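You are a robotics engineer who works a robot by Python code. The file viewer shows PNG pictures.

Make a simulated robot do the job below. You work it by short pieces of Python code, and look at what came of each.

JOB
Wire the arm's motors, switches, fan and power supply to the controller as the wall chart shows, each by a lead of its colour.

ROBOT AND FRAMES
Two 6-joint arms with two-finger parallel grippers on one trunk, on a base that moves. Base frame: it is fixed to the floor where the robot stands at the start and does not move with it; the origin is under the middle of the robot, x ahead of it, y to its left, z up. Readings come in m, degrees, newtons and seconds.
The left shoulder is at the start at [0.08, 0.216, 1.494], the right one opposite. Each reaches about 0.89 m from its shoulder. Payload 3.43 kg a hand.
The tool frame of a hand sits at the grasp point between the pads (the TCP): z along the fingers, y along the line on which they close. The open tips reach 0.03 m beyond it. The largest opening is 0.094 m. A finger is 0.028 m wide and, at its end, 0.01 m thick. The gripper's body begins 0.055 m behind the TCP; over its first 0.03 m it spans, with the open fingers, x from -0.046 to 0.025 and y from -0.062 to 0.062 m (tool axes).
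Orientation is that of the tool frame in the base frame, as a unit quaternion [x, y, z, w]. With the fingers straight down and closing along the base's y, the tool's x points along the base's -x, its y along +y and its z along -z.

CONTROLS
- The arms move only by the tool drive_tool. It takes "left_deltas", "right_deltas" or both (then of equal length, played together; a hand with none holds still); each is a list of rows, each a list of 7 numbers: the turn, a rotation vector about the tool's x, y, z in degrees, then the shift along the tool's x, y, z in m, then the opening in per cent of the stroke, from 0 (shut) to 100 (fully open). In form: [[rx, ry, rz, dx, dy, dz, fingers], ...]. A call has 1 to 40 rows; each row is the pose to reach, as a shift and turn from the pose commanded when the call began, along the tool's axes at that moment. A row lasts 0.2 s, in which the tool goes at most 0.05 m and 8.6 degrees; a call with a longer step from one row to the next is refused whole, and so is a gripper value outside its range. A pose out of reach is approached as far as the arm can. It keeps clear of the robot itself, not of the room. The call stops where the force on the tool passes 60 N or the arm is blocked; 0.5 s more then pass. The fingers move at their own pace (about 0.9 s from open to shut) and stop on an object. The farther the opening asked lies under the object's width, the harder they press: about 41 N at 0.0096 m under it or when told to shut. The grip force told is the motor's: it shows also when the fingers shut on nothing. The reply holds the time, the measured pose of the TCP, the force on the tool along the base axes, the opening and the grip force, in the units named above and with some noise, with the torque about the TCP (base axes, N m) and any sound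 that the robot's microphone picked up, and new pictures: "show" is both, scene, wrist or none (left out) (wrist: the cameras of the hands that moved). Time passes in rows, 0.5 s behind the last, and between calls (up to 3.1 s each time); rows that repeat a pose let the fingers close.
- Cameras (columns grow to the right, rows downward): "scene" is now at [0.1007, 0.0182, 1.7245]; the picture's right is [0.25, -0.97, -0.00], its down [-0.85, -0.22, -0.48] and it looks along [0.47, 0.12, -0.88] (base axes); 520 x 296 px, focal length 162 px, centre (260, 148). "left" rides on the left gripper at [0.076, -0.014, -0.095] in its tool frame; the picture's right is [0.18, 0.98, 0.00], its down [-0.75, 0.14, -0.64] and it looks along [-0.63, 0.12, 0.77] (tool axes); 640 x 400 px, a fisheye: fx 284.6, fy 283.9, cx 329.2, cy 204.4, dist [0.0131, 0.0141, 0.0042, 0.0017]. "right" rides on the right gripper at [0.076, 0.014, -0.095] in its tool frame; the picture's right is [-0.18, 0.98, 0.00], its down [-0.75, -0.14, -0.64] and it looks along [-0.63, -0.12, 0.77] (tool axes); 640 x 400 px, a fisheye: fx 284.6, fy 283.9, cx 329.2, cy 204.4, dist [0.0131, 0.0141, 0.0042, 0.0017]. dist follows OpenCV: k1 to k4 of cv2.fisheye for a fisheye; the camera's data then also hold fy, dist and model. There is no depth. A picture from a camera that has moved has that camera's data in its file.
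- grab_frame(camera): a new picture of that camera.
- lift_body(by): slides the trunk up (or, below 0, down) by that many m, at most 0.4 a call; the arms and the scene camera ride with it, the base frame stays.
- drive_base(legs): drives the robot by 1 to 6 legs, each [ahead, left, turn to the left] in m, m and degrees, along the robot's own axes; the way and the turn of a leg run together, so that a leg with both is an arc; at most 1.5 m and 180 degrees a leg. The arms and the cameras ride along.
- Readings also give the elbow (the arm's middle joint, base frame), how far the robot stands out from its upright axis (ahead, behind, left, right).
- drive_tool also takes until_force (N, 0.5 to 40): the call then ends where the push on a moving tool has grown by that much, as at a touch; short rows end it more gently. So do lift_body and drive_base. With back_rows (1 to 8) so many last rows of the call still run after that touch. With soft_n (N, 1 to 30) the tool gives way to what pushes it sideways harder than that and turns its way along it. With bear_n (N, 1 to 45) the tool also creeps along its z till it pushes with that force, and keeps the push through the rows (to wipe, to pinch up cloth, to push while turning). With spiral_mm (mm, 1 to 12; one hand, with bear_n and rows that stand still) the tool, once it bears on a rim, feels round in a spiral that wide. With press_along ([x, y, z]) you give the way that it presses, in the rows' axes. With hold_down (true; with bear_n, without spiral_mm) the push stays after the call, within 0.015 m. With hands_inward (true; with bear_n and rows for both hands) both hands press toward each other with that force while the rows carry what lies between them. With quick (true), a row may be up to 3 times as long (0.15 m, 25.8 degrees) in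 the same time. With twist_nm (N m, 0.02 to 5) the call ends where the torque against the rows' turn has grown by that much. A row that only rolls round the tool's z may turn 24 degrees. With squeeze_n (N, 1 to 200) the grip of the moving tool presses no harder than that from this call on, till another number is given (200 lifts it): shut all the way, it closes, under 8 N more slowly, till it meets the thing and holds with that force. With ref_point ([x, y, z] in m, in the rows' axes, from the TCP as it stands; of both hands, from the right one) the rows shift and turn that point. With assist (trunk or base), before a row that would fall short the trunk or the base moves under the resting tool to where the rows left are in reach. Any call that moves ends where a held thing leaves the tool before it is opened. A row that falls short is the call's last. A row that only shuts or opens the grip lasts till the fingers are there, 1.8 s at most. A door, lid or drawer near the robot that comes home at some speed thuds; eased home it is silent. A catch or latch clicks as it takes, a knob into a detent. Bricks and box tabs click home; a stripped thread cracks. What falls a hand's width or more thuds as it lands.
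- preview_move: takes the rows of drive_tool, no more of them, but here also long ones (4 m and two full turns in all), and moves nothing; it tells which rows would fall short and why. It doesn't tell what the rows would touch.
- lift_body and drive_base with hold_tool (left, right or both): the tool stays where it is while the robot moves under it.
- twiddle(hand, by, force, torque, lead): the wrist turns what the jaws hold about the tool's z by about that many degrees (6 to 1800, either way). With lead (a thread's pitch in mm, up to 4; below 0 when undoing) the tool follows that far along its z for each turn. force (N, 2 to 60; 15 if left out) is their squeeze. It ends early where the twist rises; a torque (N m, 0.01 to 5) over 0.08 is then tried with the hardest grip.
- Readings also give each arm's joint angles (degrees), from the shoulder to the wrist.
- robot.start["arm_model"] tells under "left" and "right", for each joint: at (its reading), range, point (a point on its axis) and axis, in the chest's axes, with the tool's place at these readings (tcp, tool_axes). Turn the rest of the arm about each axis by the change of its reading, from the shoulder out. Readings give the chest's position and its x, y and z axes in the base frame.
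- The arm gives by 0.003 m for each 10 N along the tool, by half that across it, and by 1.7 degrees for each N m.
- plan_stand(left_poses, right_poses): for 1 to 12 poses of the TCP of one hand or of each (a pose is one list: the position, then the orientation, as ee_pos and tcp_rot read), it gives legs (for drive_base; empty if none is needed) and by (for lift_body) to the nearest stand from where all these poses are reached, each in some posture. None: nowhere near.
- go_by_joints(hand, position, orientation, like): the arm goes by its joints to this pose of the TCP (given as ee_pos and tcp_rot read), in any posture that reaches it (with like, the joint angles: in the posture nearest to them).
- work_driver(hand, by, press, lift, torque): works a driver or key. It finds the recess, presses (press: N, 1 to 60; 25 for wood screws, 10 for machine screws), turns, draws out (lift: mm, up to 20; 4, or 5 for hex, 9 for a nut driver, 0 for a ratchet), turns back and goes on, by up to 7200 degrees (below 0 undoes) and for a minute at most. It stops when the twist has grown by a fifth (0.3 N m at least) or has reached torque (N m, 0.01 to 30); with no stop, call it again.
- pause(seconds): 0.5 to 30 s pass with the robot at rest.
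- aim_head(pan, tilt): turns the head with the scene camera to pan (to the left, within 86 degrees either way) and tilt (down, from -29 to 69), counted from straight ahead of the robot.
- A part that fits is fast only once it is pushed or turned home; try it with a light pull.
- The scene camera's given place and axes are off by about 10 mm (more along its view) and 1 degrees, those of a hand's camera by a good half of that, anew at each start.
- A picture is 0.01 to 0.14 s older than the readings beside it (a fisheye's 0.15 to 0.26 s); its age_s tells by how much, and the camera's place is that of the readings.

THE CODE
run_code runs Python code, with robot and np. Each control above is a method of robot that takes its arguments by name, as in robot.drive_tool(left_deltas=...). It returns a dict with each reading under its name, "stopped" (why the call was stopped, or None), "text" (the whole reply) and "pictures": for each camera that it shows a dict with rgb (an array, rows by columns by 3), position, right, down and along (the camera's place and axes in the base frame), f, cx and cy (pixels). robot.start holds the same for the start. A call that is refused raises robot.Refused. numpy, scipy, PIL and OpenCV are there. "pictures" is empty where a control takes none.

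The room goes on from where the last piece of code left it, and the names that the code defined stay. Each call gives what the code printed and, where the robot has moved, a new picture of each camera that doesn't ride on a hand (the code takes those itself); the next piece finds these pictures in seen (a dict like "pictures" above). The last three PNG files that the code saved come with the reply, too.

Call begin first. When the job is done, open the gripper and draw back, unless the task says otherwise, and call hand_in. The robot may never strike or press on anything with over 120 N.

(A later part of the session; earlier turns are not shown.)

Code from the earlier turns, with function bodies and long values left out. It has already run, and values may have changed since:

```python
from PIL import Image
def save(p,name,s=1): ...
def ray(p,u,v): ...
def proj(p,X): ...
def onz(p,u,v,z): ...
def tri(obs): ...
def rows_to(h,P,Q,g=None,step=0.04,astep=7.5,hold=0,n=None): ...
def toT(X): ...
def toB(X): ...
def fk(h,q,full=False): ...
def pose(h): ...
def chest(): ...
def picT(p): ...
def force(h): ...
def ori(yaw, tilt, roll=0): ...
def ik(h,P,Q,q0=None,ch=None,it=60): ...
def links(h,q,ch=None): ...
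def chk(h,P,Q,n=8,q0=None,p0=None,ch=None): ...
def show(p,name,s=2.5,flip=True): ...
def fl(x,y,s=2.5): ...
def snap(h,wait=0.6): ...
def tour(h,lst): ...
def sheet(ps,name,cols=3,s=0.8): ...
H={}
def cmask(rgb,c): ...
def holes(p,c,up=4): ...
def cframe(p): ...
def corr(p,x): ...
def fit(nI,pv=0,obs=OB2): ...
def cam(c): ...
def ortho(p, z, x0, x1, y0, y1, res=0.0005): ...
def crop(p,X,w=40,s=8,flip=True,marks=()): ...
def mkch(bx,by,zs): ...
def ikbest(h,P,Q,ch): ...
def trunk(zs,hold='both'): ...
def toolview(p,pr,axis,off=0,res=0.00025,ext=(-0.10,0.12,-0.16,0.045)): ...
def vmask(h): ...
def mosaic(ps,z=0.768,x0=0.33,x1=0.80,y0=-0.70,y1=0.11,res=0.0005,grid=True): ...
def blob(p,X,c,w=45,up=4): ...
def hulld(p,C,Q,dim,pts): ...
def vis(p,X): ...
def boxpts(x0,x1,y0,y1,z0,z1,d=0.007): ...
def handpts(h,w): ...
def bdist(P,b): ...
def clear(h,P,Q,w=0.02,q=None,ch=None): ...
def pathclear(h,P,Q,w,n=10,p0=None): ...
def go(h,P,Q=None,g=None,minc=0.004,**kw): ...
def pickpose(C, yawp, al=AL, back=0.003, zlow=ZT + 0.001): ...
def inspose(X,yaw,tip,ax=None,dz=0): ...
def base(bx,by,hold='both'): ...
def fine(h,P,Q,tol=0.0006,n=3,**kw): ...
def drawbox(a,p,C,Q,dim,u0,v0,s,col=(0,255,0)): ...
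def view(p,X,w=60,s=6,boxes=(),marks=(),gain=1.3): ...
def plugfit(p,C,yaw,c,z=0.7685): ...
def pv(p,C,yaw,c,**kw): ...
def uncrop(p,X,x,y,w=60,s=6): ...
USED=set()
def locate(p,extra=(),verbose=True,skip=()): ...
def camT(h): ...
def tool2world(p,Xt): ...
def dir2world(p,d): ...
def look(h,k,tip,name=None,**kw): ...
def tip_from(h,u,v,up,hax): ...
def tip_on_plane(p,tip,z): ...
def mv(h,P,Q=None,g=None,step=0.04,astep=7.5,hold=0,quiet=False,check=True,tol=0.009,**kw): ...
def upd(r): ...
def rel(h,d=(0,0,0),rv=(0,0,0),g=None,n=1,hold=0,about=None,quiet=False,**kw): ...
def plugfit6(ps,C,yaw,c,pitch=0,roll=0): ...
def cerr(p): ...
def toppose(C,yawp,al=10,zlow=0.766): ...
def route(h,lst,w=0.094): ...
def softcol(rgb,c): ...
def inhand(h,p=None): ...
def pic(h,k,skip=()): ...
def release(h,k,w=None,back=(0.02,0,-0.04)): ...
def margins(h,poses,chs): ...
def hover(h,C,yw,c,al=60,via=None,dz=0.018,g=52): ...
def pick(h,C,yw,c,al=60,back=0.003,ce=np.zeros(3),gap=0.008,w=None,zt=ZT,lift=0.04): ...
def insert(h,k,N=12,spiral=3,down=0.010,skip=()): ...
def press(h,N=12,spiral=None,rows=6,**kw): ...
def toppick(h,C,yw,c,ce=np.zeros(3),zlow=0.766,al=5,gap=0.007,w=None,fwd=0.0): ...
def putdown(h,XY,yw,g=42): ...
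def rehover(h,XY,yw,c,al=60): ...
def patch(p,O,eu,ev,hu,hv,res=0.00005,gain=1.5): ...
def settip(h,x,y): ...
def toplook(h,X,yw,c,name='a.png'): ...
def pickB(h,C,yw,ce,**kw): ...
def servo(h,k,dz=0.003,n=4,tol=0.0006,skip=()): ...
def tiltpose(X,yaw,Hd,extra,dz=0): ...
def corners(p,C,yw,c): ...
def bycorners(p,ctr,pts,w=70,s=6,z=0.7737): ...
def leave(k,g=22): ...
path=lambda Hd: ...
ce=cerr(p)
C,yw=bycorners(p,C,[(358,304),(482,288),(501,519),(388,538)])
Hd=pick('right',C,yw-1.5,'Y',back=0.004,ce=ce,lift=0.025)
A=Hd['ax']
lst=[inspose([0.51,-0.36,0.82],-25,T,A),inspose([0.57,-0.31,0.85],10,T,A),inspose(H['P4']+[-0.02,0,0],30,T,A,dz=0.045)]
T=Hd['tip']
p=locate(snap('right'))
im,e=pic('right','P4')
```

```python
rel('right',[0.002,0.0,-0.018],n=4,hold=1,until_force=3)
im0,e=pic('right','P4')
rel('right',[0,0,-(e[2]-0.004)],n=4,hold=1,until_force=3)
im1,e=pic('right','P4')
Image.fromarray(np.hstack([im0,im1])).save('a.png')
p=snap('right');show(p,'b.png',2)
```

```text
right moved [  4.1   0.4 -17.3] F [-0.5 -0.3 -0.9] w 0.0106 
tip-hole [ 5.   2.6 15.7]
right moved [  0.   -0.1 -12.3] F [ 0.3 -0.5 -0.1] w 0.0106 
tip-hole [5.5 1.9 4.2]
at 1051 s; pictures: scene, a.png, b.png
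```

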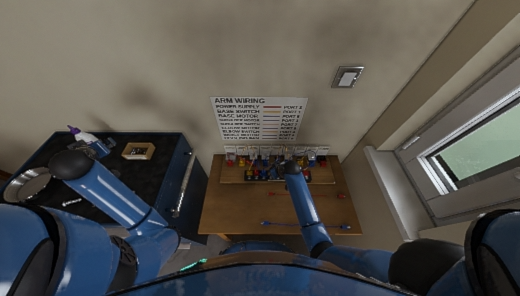

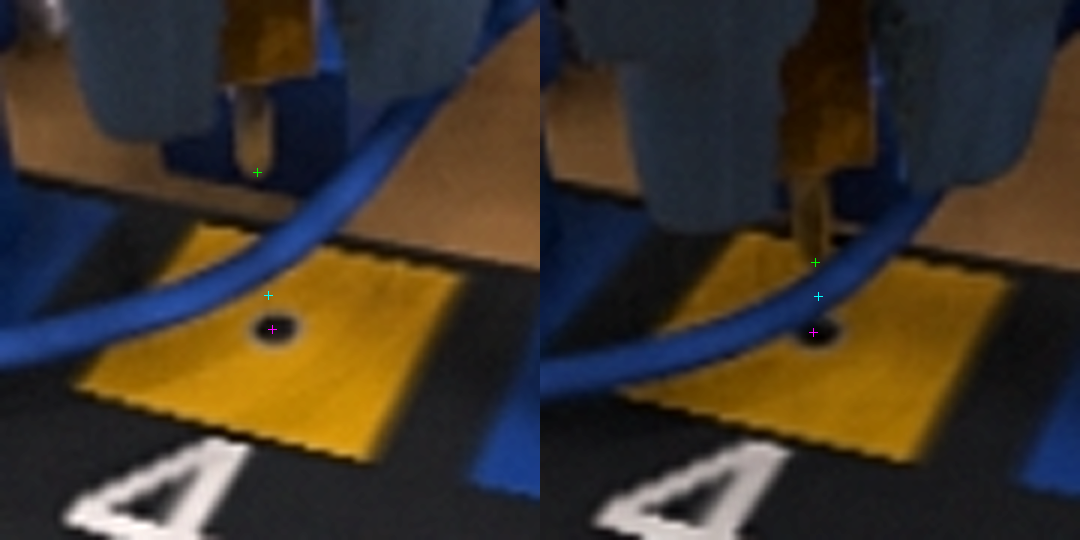

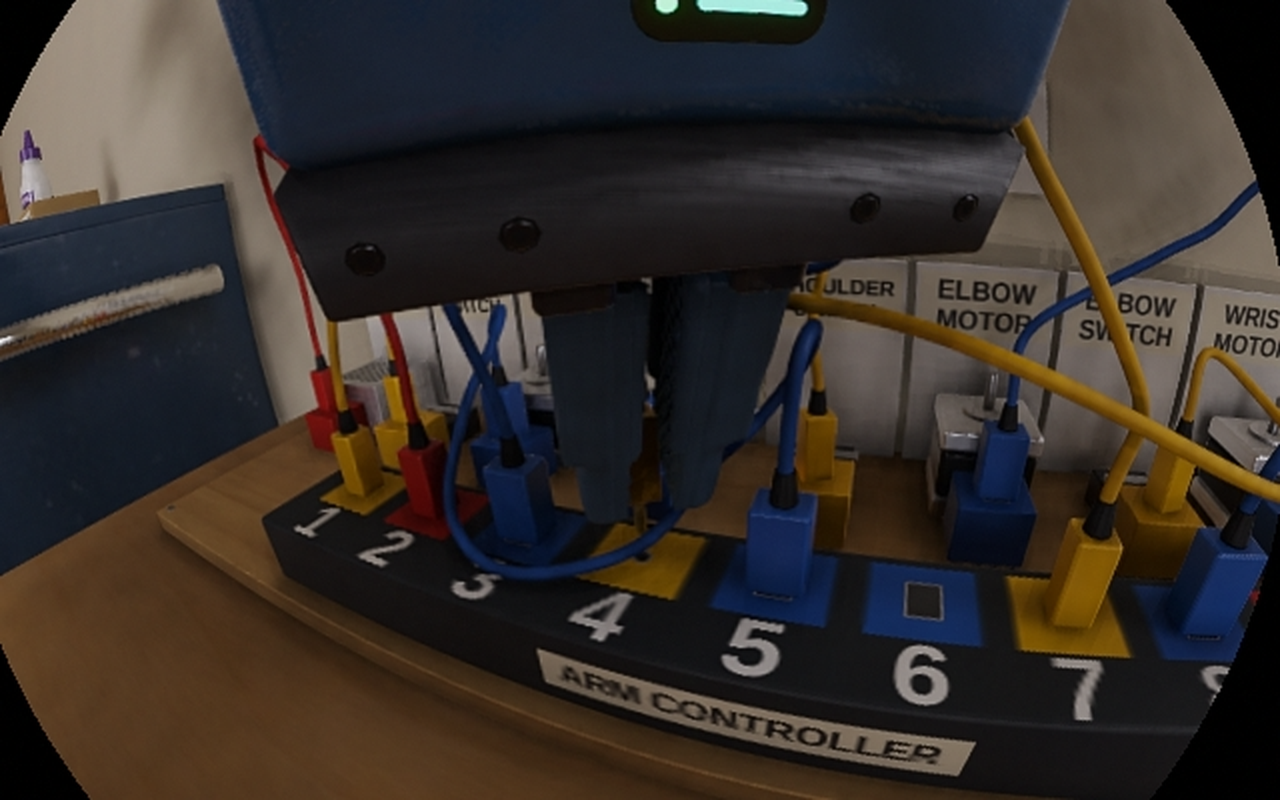

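```python
p,e=servo('right','P4',dz=0.003,skip=['P4'])
im0,e=pic('right','P4')
r1=rel('right',[0,0,-0.009],n=7,until_force=5)
im1,e=pic('right','P4')
Image.fromarray(np.hstack([im0,im1])).save('a.png')
```

```text
locate ['P6'] shift [-0.  -0.9  0.1] rot [ 0.01 -0.05 -0.02] res 0.01
  tip-hole [5.4 1.9 4.2]
  tip-hole [1.1 0.3 2.1]
  tip-hole [-0.7  0.5  4.3]
  tip-hole [-0.8  0.6  3.4]
  tip-hole [-0.4 -0.3  2.7]
tip-hole [-0.4 -0.3  2.7]
right moved [ 0.3 -0.5 -7.4] F [-2.2  1.2  3.7] w 0.0106 
tip-hole [-0.3 -0.6 -4.6]
at 1076 s; pictures: scene, a.png
```

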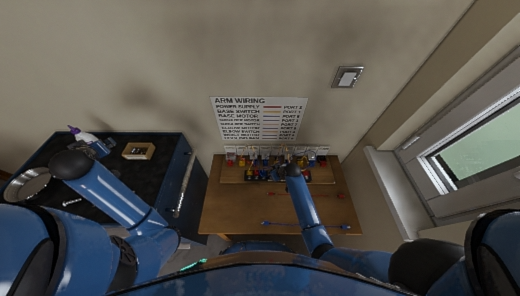

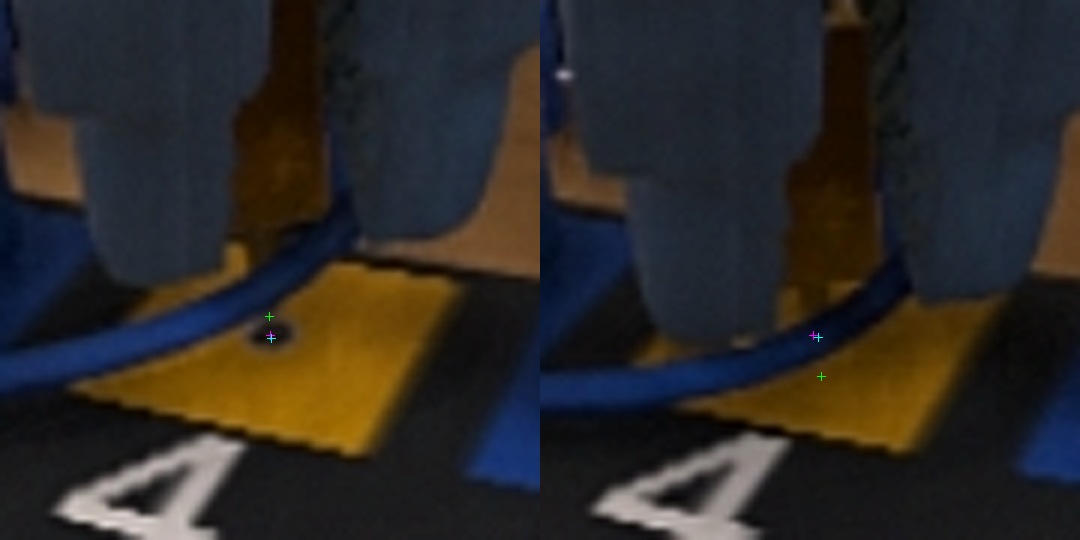

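```python
r=press('right',12,spiral=2);print('snap' in r['text'])
im2,e=pic('right','P4');Image.fromarray(im2).save('a.png')
```

```text
>> heard: snap
press moved [-1.2  0.6 -8.6] F [-0.9  0.1  1.6] w 0.0106 stopped in row 6 (right hand): it sank and bears again, or is held from two sides; the com
True
tip-hole [  0.8  -0.6 -14.1]
at 1080 s; pictures: scene, a.png
```

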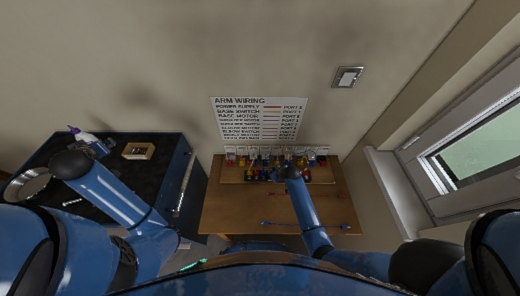

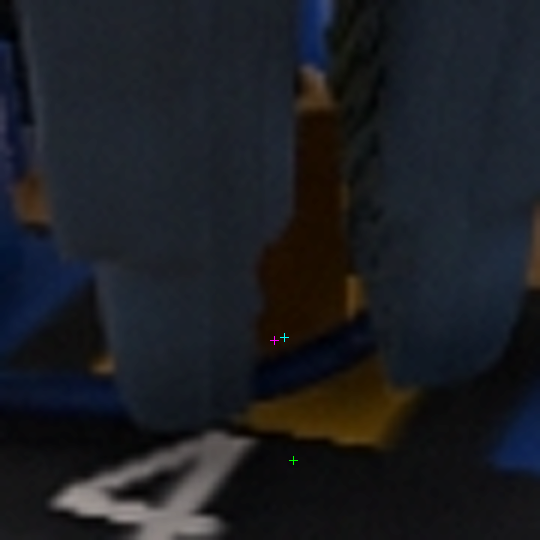

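```python
rel('right',g=19,hold=3);USED.add('P4')
rel('right',[-0.014,-0.005,0.03],n=4,until_force=5)
rel('right',[-0.06,-0.01,0.02],n=4,until_force=5)
go('right',[0.53,-0.33,0.89],ori(5,28),g=70,quiet=True)
p=locate(snap('right'));show(p,'b.png',2)
```

```text
right moved [0.6 0.1 0. ] F [ 0.5 -0.   0.8] w 0.0181 
right moved [-12.   -4.5  28.5] F [-0.7 -0.2  0.6] w 0.0181 
right moved [-62.6 -10.4  19.8] F [-0.1 -0.  -0.7] w 0.0181 
locate ['P9', 'P6'] shift [-1.3  0.1  0.8] rot [ 0.   -0.1   0.17] res 0.12
at 1088 s; pictures: scene, b.png
```

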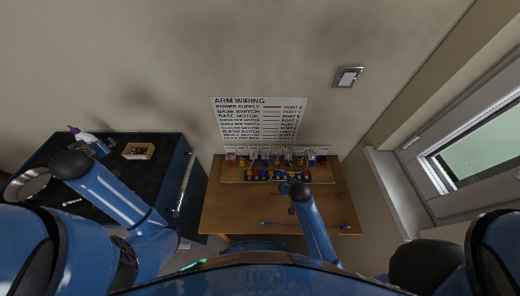

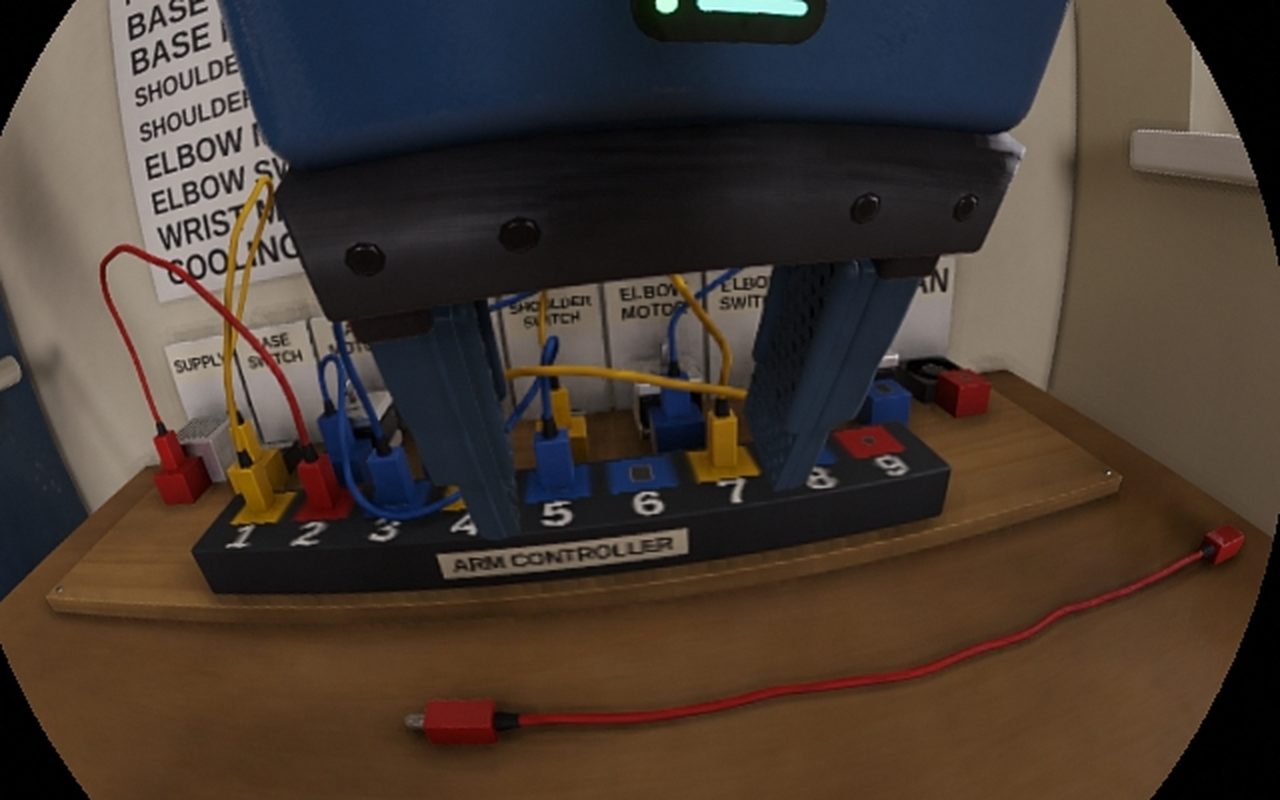

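```python
go('right',[0.545,-0.43,0.88],ori(0,35),g=100,quiet=True)
pa=locate(snap('right'))
go('right',[0.56,-0.42,0.93],ori(0,10),quiet=True)
pb=locate(snap('right'))
go('right',[0.56,-0.53,0.89],ori(25,30),quiet=True)
pc=locate(snap('right'))
show(pa,'a.png',2);show(pb,'b.png',2);show(pc,'c.png',2)
```

```text
locate ['P9'] shift [-0.5 -1.1 -0.4] rot [ 0.04 -0.12 -0.02] res 0.03
locate ['P9'] shift [-0.2 -0.5 -0. ] rot [ 0.01 -0.07 -0.01] res 0.02
locate ['P9', 'D8'] shift [-0.1  0.8 -0.9] rot [ 0.07  0.16 -0.05] res 0.1
at 1094 s; pictures: scene, a.png, b.png, c.png
```

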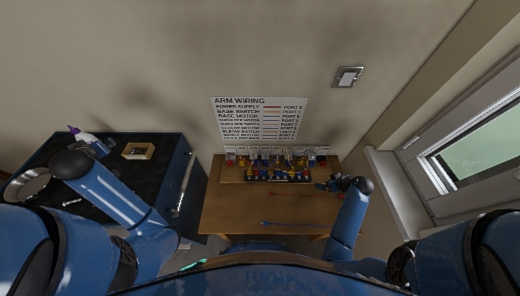

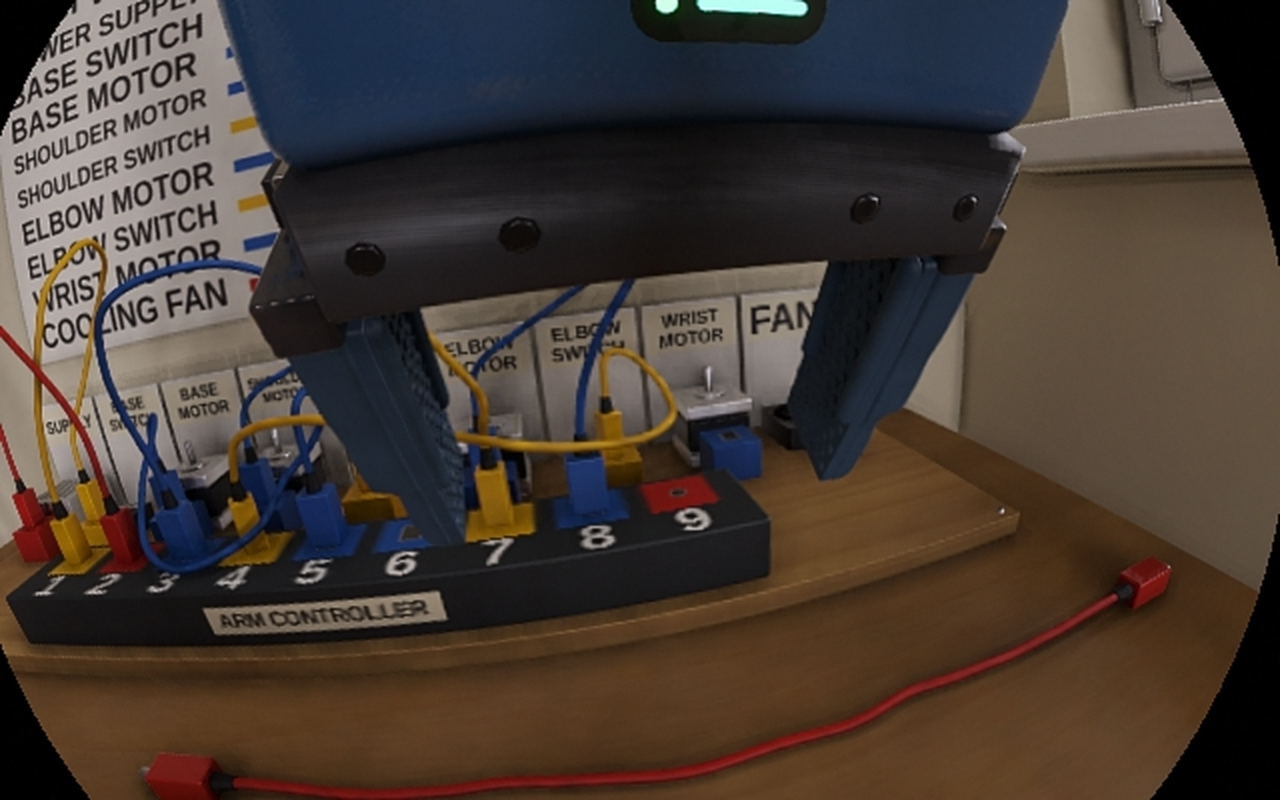

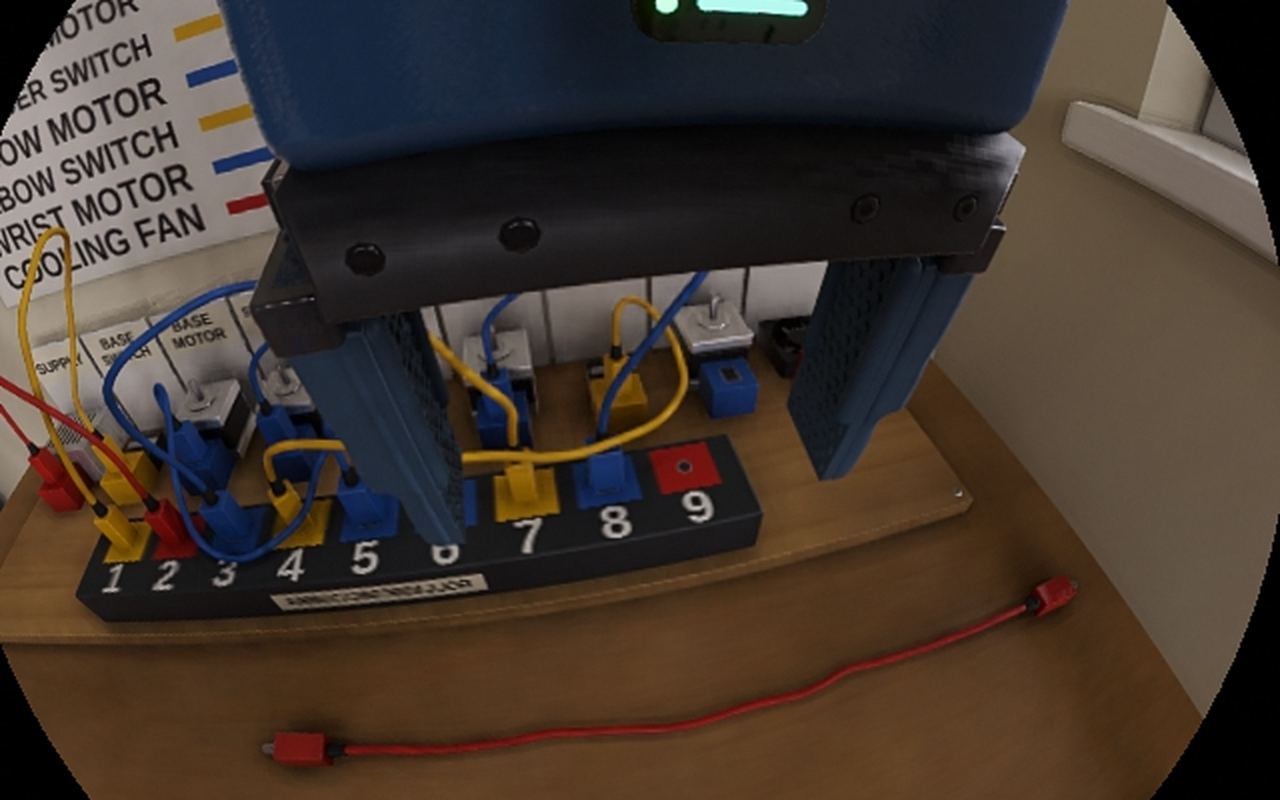

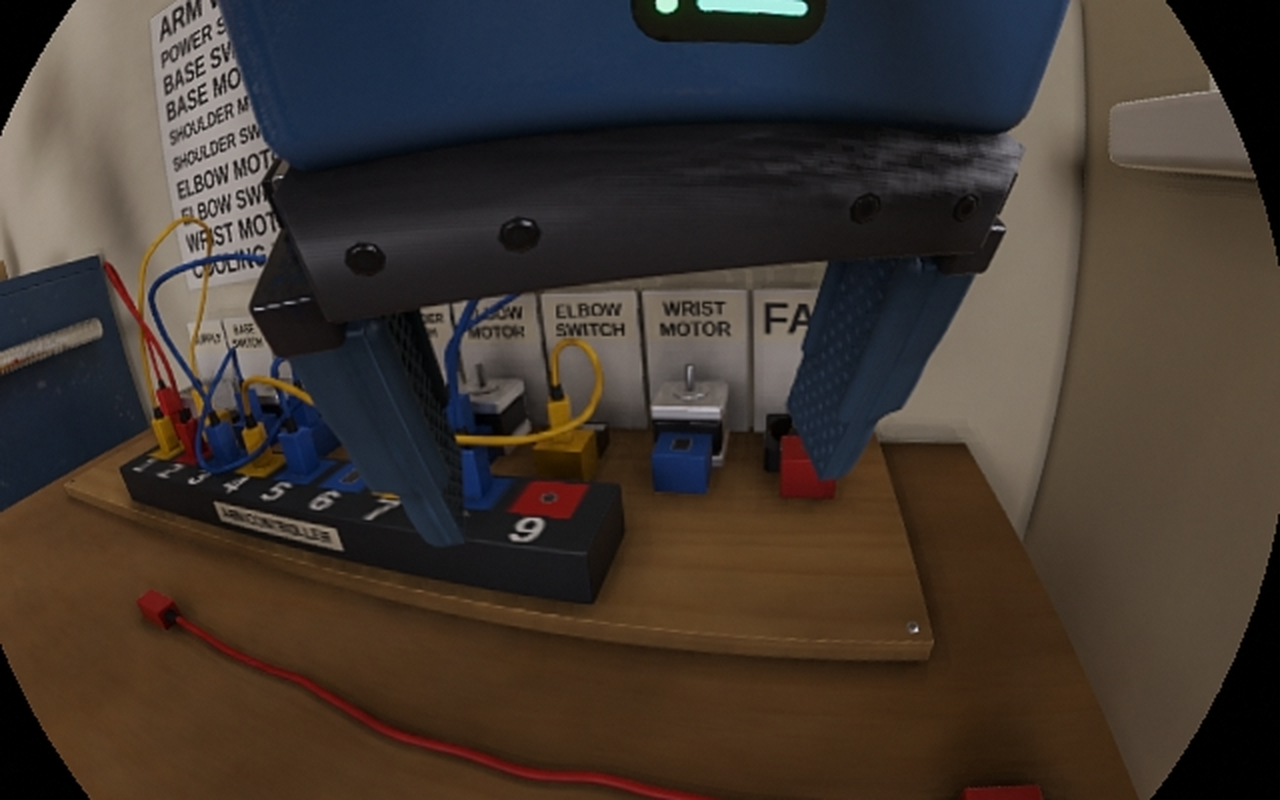

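```python
def curve3(pa,A_,pb,B_,s=2,z0=0.80,z1=0.92):
    B_=np.array(B_,float);Bd=np.vstack([np.linspace(B_[i],B_[i+1],20) for i in range(len(B_)-1)])
    Buv=np.array([fl(x,y,s) for x,y in Bd]);out=[]
    for x,y in A_:
        uv=fl(x,y,s);best=[]
        for z in np.arange(z0,z1,0.0005):
            X=onz(pa,*uv,z);best.append((np.linalg.norm(Buv-proj(pb,X)[0],axis=1).min(),z,X))
        b=min(best,key=lambda t:t[0]);print(b[2].round(4),round(b[0],2));out.append(b[2])
    return np.array(out)
Ya=[(250,428),(290,422),(320,421),(465,438),(500,444),(540,447),(585,446),(625,441),(655,432),(672,415),(665,390),(645,365)]
Yb=[(270,455),(285,445),(310,443),(340,444),(400,451),(465,457),(520,458),(565,456),(600,447),(635,433),(665,415),(683,390),(678,350),(660,318),(640,301)]
Y3=curve3(pa,Ya,pb,Yb)
print(H['P6'],H['P9'],H['D8'],H['D9'])
```

```text
[ 0.6406 -0.2802  0.862 ] 0.38
[ 0.6368 -0.3019  0.863 ] 0.42
[ 0.6334 -0.3168  0.8625] 0.3
[ 0.6292 -0.3745  0.849 ] 0.71
[ 0.6326 -0.3869  0.8435] 0.54
[ 0.6339 -0.4019  0.8395] 0.27
[ 0.6423 -0.4198  0.834 ] 0.17
[ 0.653  -0.4377  0.8295] 0.3
[ 0.665  -0.4534  0.827 ] 0.13
[ 0.7385 -0.4782  0.8085] 0.07
[ 0.6671 -0.4601  0.8455] 0.06
[ 0.722  -0.4618  0.845 ] 0.04
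[ 0.648  -0.3388  0.8024] [ 0.6491 -0.4585  0.8024] [ 0.7214 -0.5073  0.7966] [ 0.7221 -0.5771  0.7966]
at 1094 s; pictures: none, as the robot has not moved
```

```python
go('right',[0.48,-0.42,0.89],ori(-20,10),g=55,quiet=True)
trunk(1.44)
p,C,yw,ce=hover('right',[0.392,-0.233],90,'B',via=[([0.42,-0.33,0.87],ori(-70,-25))],g=55)
```

```text
trunk None [ 0.1208 -0.2016  1.4415] [0.5421 0.3827 1.1657] [ 0.4802 -0.416   0.8906]
no holes
plug [ 0.393  -0.2328  0.7685] 93.8 res 1.59
ce [0.0012 0.0003 0.    ]
at 1102 s; pictures: scene, a.png
```

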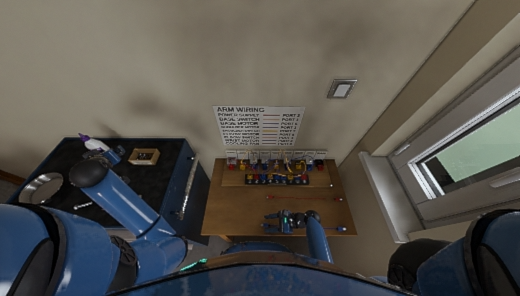

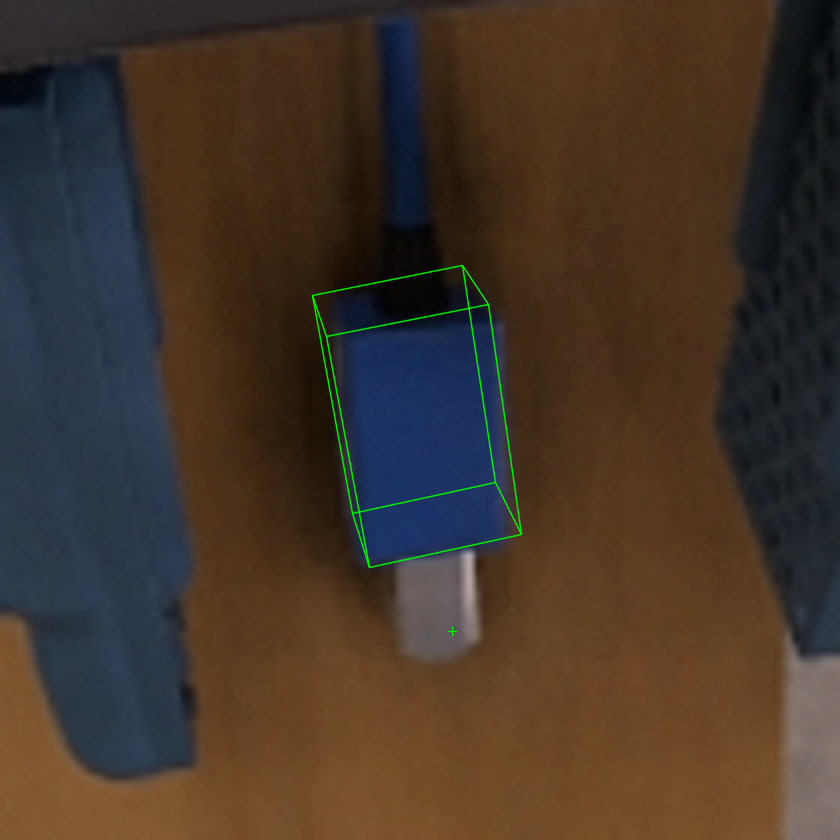

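```python
C,yw=bycorners(p,C,[(343,332),(503,320),(509,546),(358,562)])
Hd=pickB('right',C,yw,ce,lift=0.03)
Image.fromarray(inhand('right')).save('a.png')
P,Q=pose('right')
lst=[(np.r_[0.47,-0.19,0.825],ori(-100,-58)),(np.r_[0.52,-0.11,0.825],ori(-105,-58))]
print(route('right',lst,w=0.016))
```

```text
corners [ 0.3927 -0.2317  0.7685] 87.7 len 0.0251
right at [ 0.3901 -0.256   0.7878] err 0.0032 0.19 F [-0.2  0.3  1.6] w 0.0242 stopped in row 9 (right hand): the force on the tool changed by as muc
corner z 0.7607
right moved [ 0.2 -0.1 -0.1] F [ 1.1 -0.1  0.6] w 0.0145 
[ 0.47  -0.19   0.825] [-13. -12.   0.  82.  64. -60.  83.] 0.0 37.6 (0.0281, 'finger', 'table')
[ 0.52  -0.11   0.825] [-27.  -2.   0.  72.  64. -44.  93.] 0.0 55.1 (0.0347, 'finger', 'table')
True
at 1110 s; pictures: scene, a.png
```

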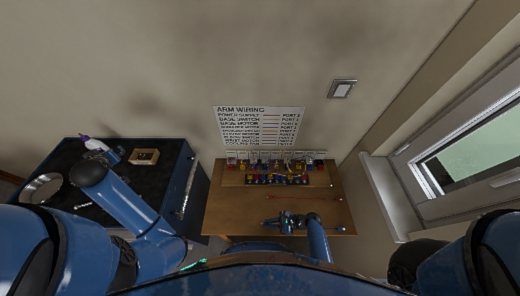

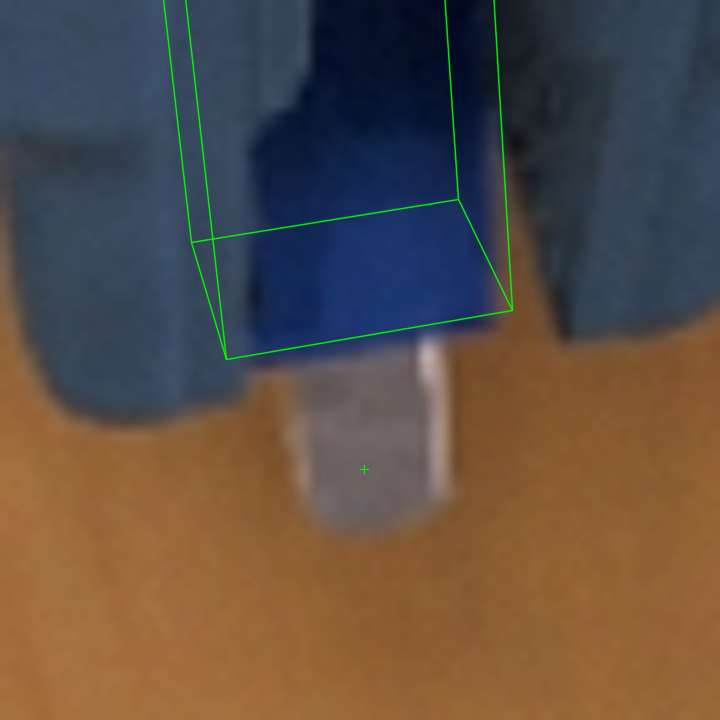

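```python
settip('right',381,520);T=Hd['tip'];A=Hd['ax']
go('right',*lst[0],step=0.025,quiet=True);go('right',*lst[1],step=0.025,quiet=True)
def sc(name='a.png'):
    s=robot.grab_frame(camera='scene')['pictures']['scene']['rgb']
    Image.fromarray(s[130:250,190:370]).resize((1080,720),Image.LANCZOS).save(name)
sc('c.png')
l2=[(np.r_[0.49,-0.17,0.88],ori(-70,-45)),inspose([0.51,-0.27,0.88],-25,T,A)]
print(route('right',l2,w=0.016))
for w_ in l2: go('right',*w_,quiet=True)
p=snap('right');show(p,'b.png',2);sc()
```

```text
tip [0.0071 0.0001 0.0536]
[ 0.49 -0.17  0.88] [-18.   0.   0.  87.  45. -89.  87.] 0.0 25.7 (0.0417, 'finger', 'table')
[ 0.491 -0.261  0.93 ] [-45. -12.   0. 114. -28. -91.  67.] 0.0 18.8 (0.0894, 'finger', 'table')
True
at 1118 s; pictures: scene, c.png, b.png, a.png
```

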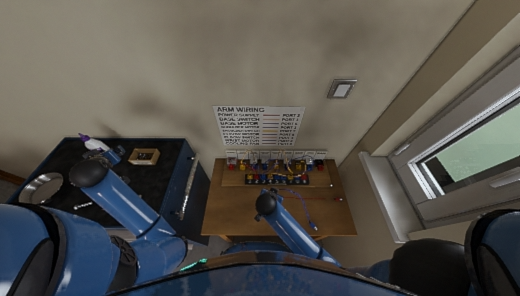

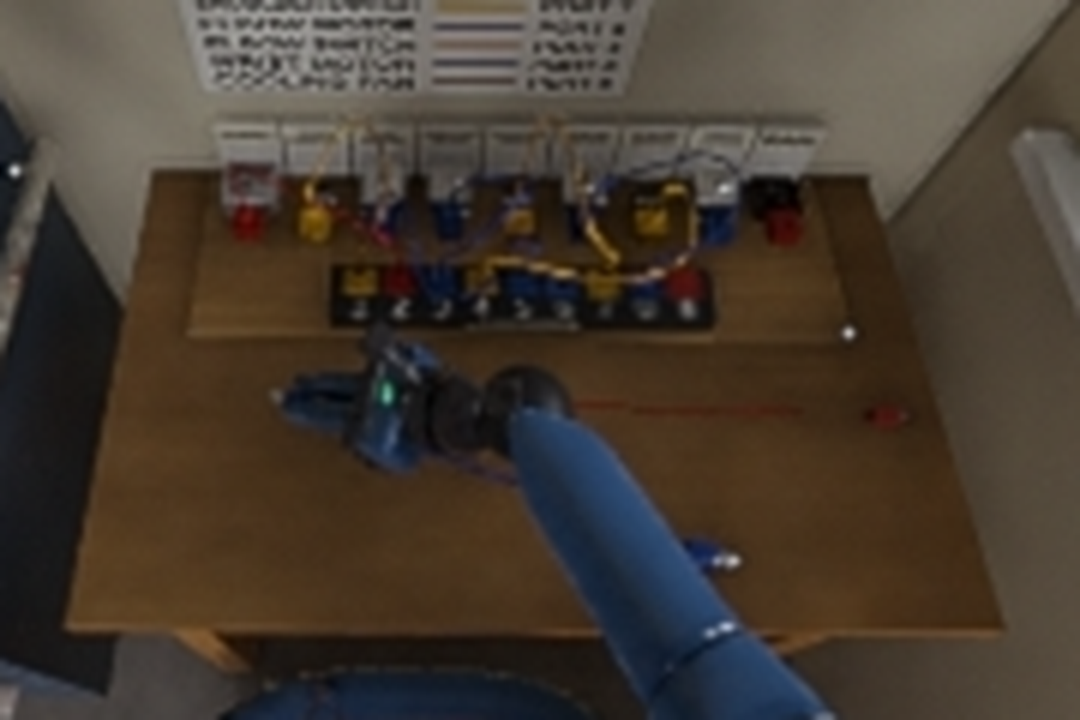

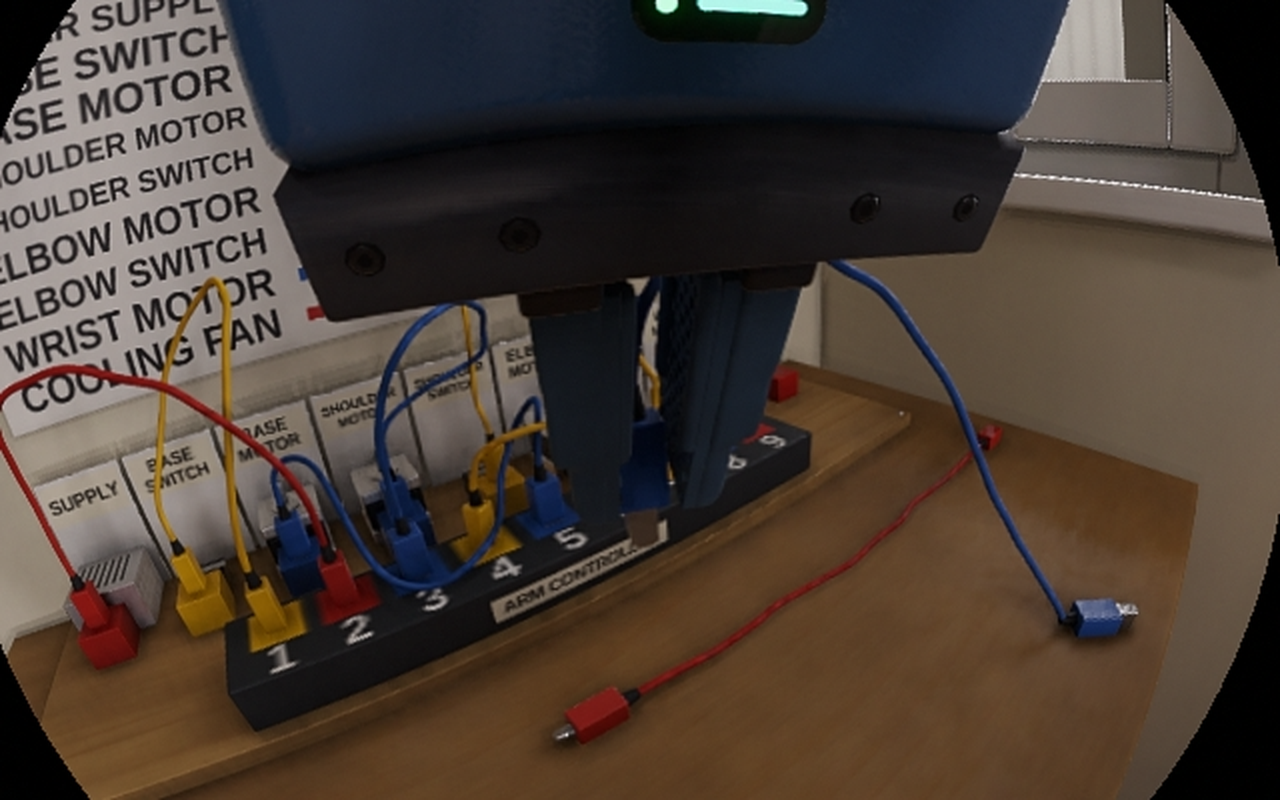

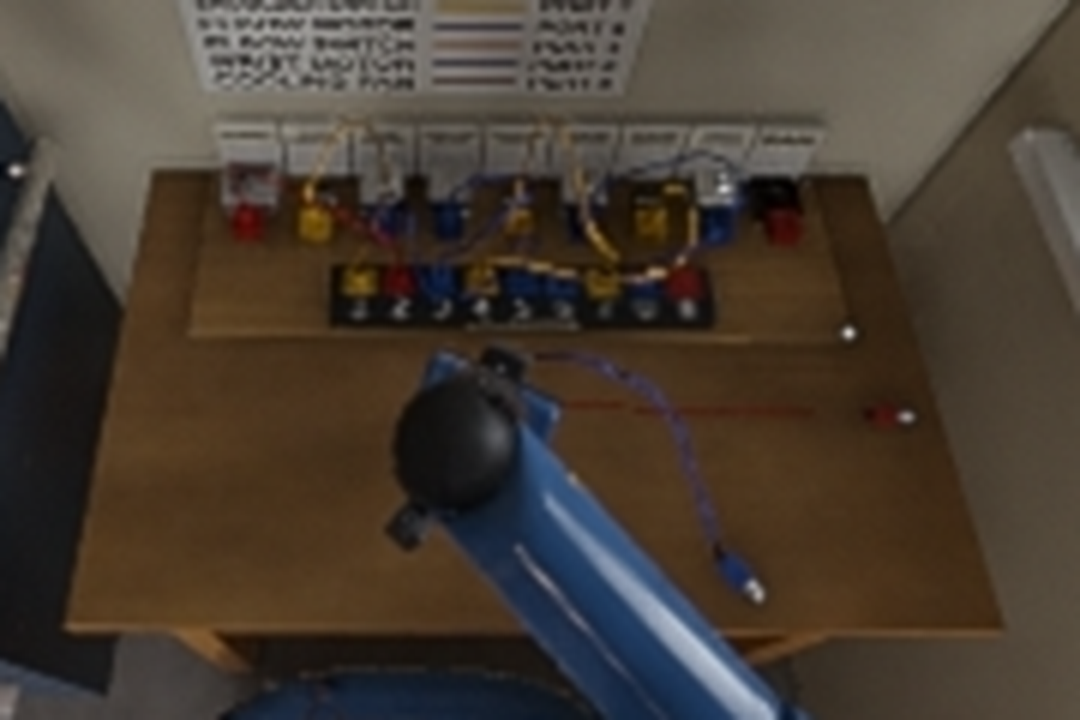

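```python
go('right',*inspose([0.57,-0.33,0.90],-15,T,A),step=0.025,quiet=True)
pp=[snap('right')]
go('right',*inspose([0.585,-0.44,0.905],-5,T,A),step=0.025,quiet=True)
sc('a.png');pp.append(snap('right'))
sheet(pp,'b.png',2,1.0)
```

```text
at 1122 s; pictures: scene, a.png, b.png
```

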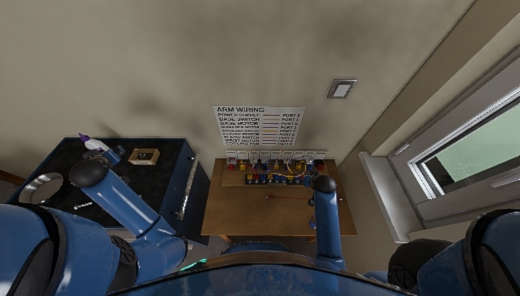

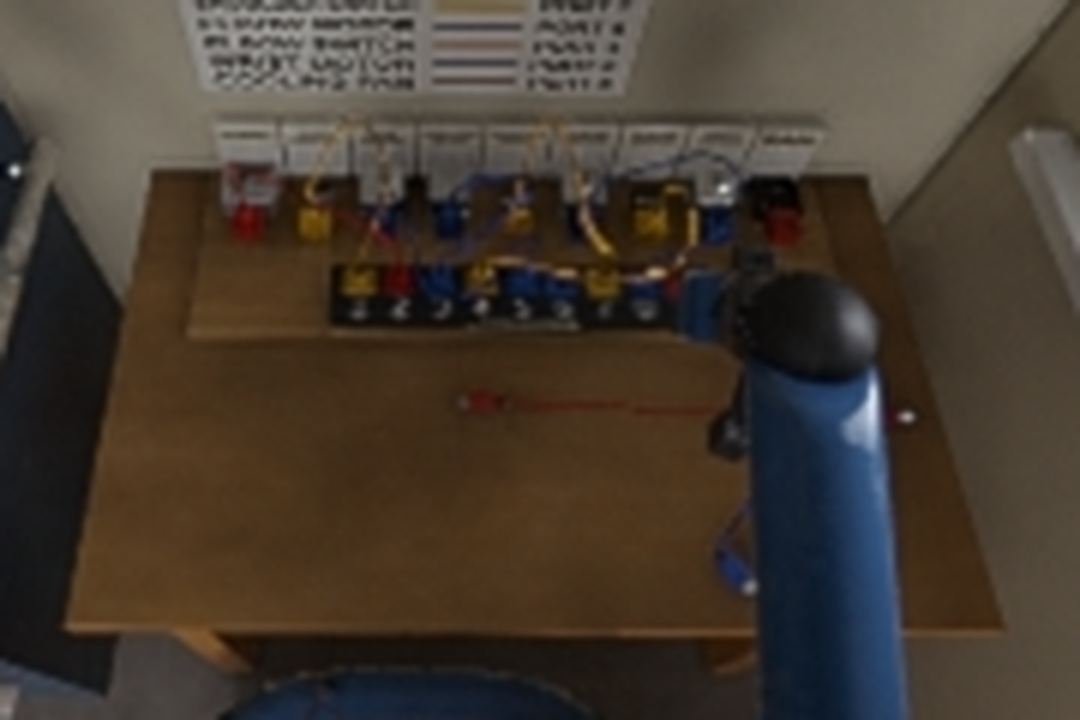

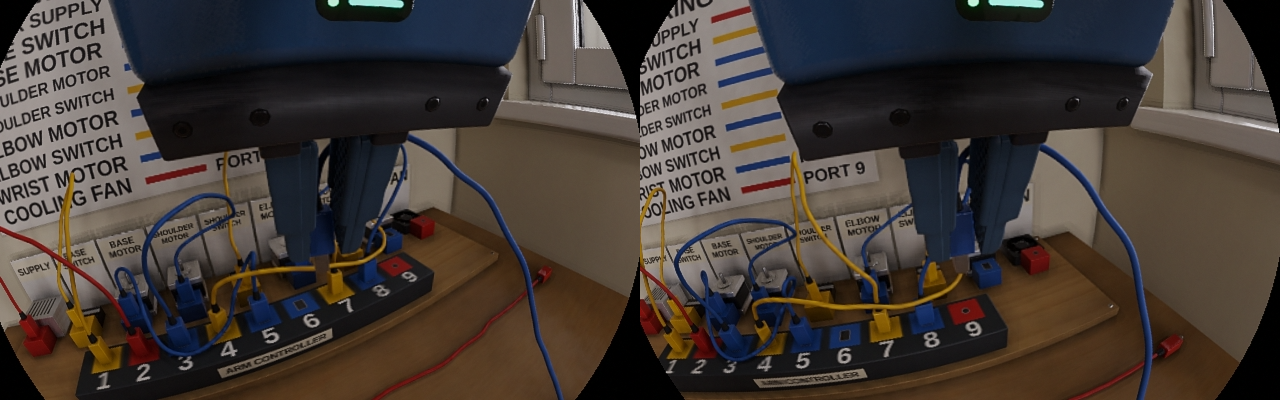

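```python
trunk(1.39)
lst=[inspose([0.62,-0.55,0.87],0.6,T,A),inspose([0.69,-0.565,0.828],0.6,T,A),inspose([0.715,-0.55,0.822],0.6,T,A),inspose(H['D8'],0.6,T,A,dz=0.02)]
assert route('right',lst,w=0.016)
go('right',*lst[0],step=0.025,quiet=True)
go('right',*lst[1],step=0.015,until_force=5);go('right',*lst[2],step=0.012,until_force=5)
p1=snap('right')
go('right',*lst[3],step=0.01,until_force=5)
p=locate(snap('right'));show(p,'b.png',2);show(p1,'c.png',1.5)
Image.fromarray(inhand('right',p)).save('a.png')
```

```text
trunk None [ 0.1206 -0.2003  1.39  ] [0.542  0.3817 1.1668] [ 0.5634 -0.4387  0.9558]
[ 0.599 -0.55   0.92 ] [ 25.  -4.   0. 113.  12. -82. -24.] 0.0 20.3 (0.0888, 'body', 'sill')
[ 0.669 -0.565  0.878] [ 23.   6.   0.  94.  12. -73. -24.] 0.0001 33.9 (0.0593, 'finger', 'D9')
[ 0.694 -0.55   0.872] [ 19.   9.   0.  89.  10. -70. -21.] 0.0 42.5 (0.0429, 'finger', 'S8')
[ 0.701 -0.508  0.867] [ 13.   8.   0.  90.   7. -69. -15.] 0.0 44.8 (0.0296, 'finger', 'S8')
right at [ 0.6698 -0.5649  0.8793] err 0.0015 0.27 F [0.1 0.2 0.3] w 0.0145 
right at [ 0.6938 -0.5502  0.8724] err 0.0007 0.42 F [ 0.5 -0.9  0. ] w 0.0145 
right at [ 0.7015 -0.5066  0.8664] err 0.0013 0.26 F [ 0.  -0.3 -0.5] w 0.0145 
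locate ['D9', 'D8'] shift [-0.9  0.5  1.1] rot [-0.01 -0.07  0.13] res 0.1
at 1134 s; pictures: scene, b.png, c.png, a.png
```

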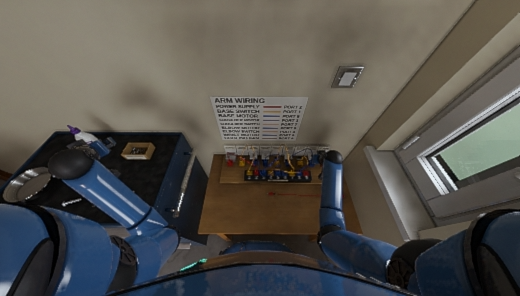

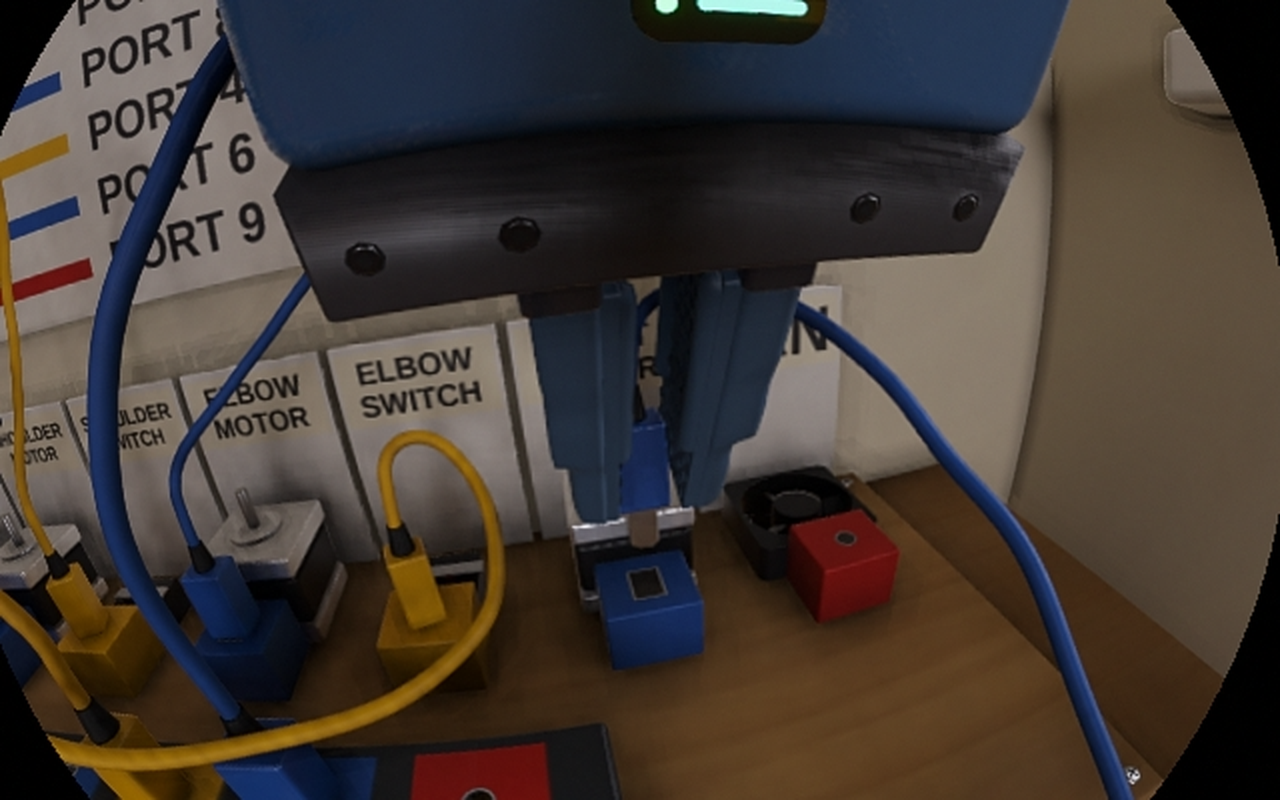

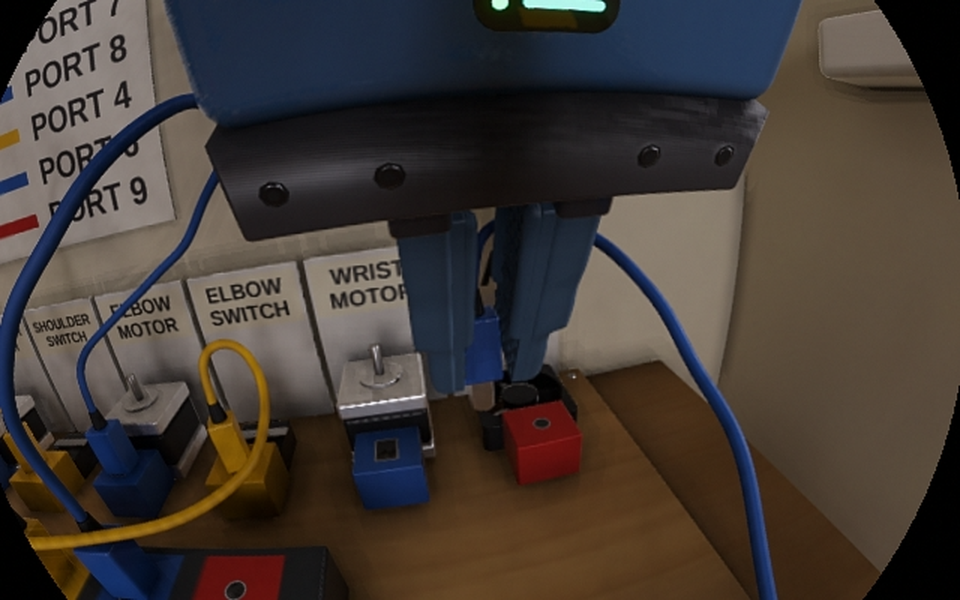

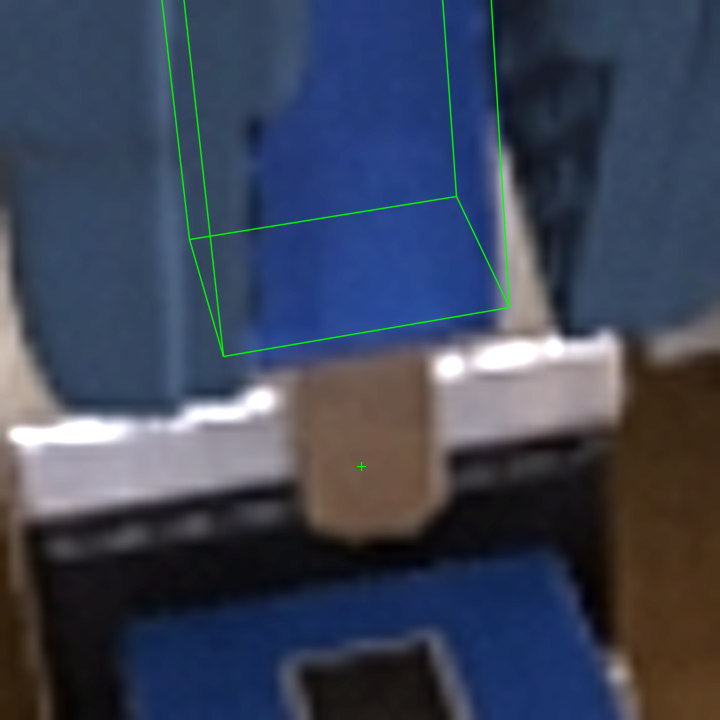

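```python
settip('right',381,524)
ok,e=insert('right','D8',N=14,spiral=2)
```

```text
tip [0.0072 0.0001 0.0539]
locate ['D9', 'D8'] shift [-0.8  0.5  1.1] rot [-0.01 -0.07  0.13] res 0.09
  tip-hole [ 0.4 -0.2 19. ]
  tip-hole [-0.5 -0.2  8.8]
  tip-hole [-0.1 -0.2  3.7]
tip-hole [ 0.  -0.2  3.7]
right moved [-1.   0.2 -8.7] F [-0.2 -0.2  2.8] w 0.0145 
tip-hole [ 0.1 -0.1 -5.1]
   >> heard: snap
press moved [-1.1  1.3 -7.3] F [-3.1 -1.3  2.9] w 0.0145 stopped in row 6 (right hand): it sank and bears again, or is held from two sides; the com
tip-hole [  0.2  -0.1 -12. ]
SNAP
at 1143 s; pictures: scene, a.png
```

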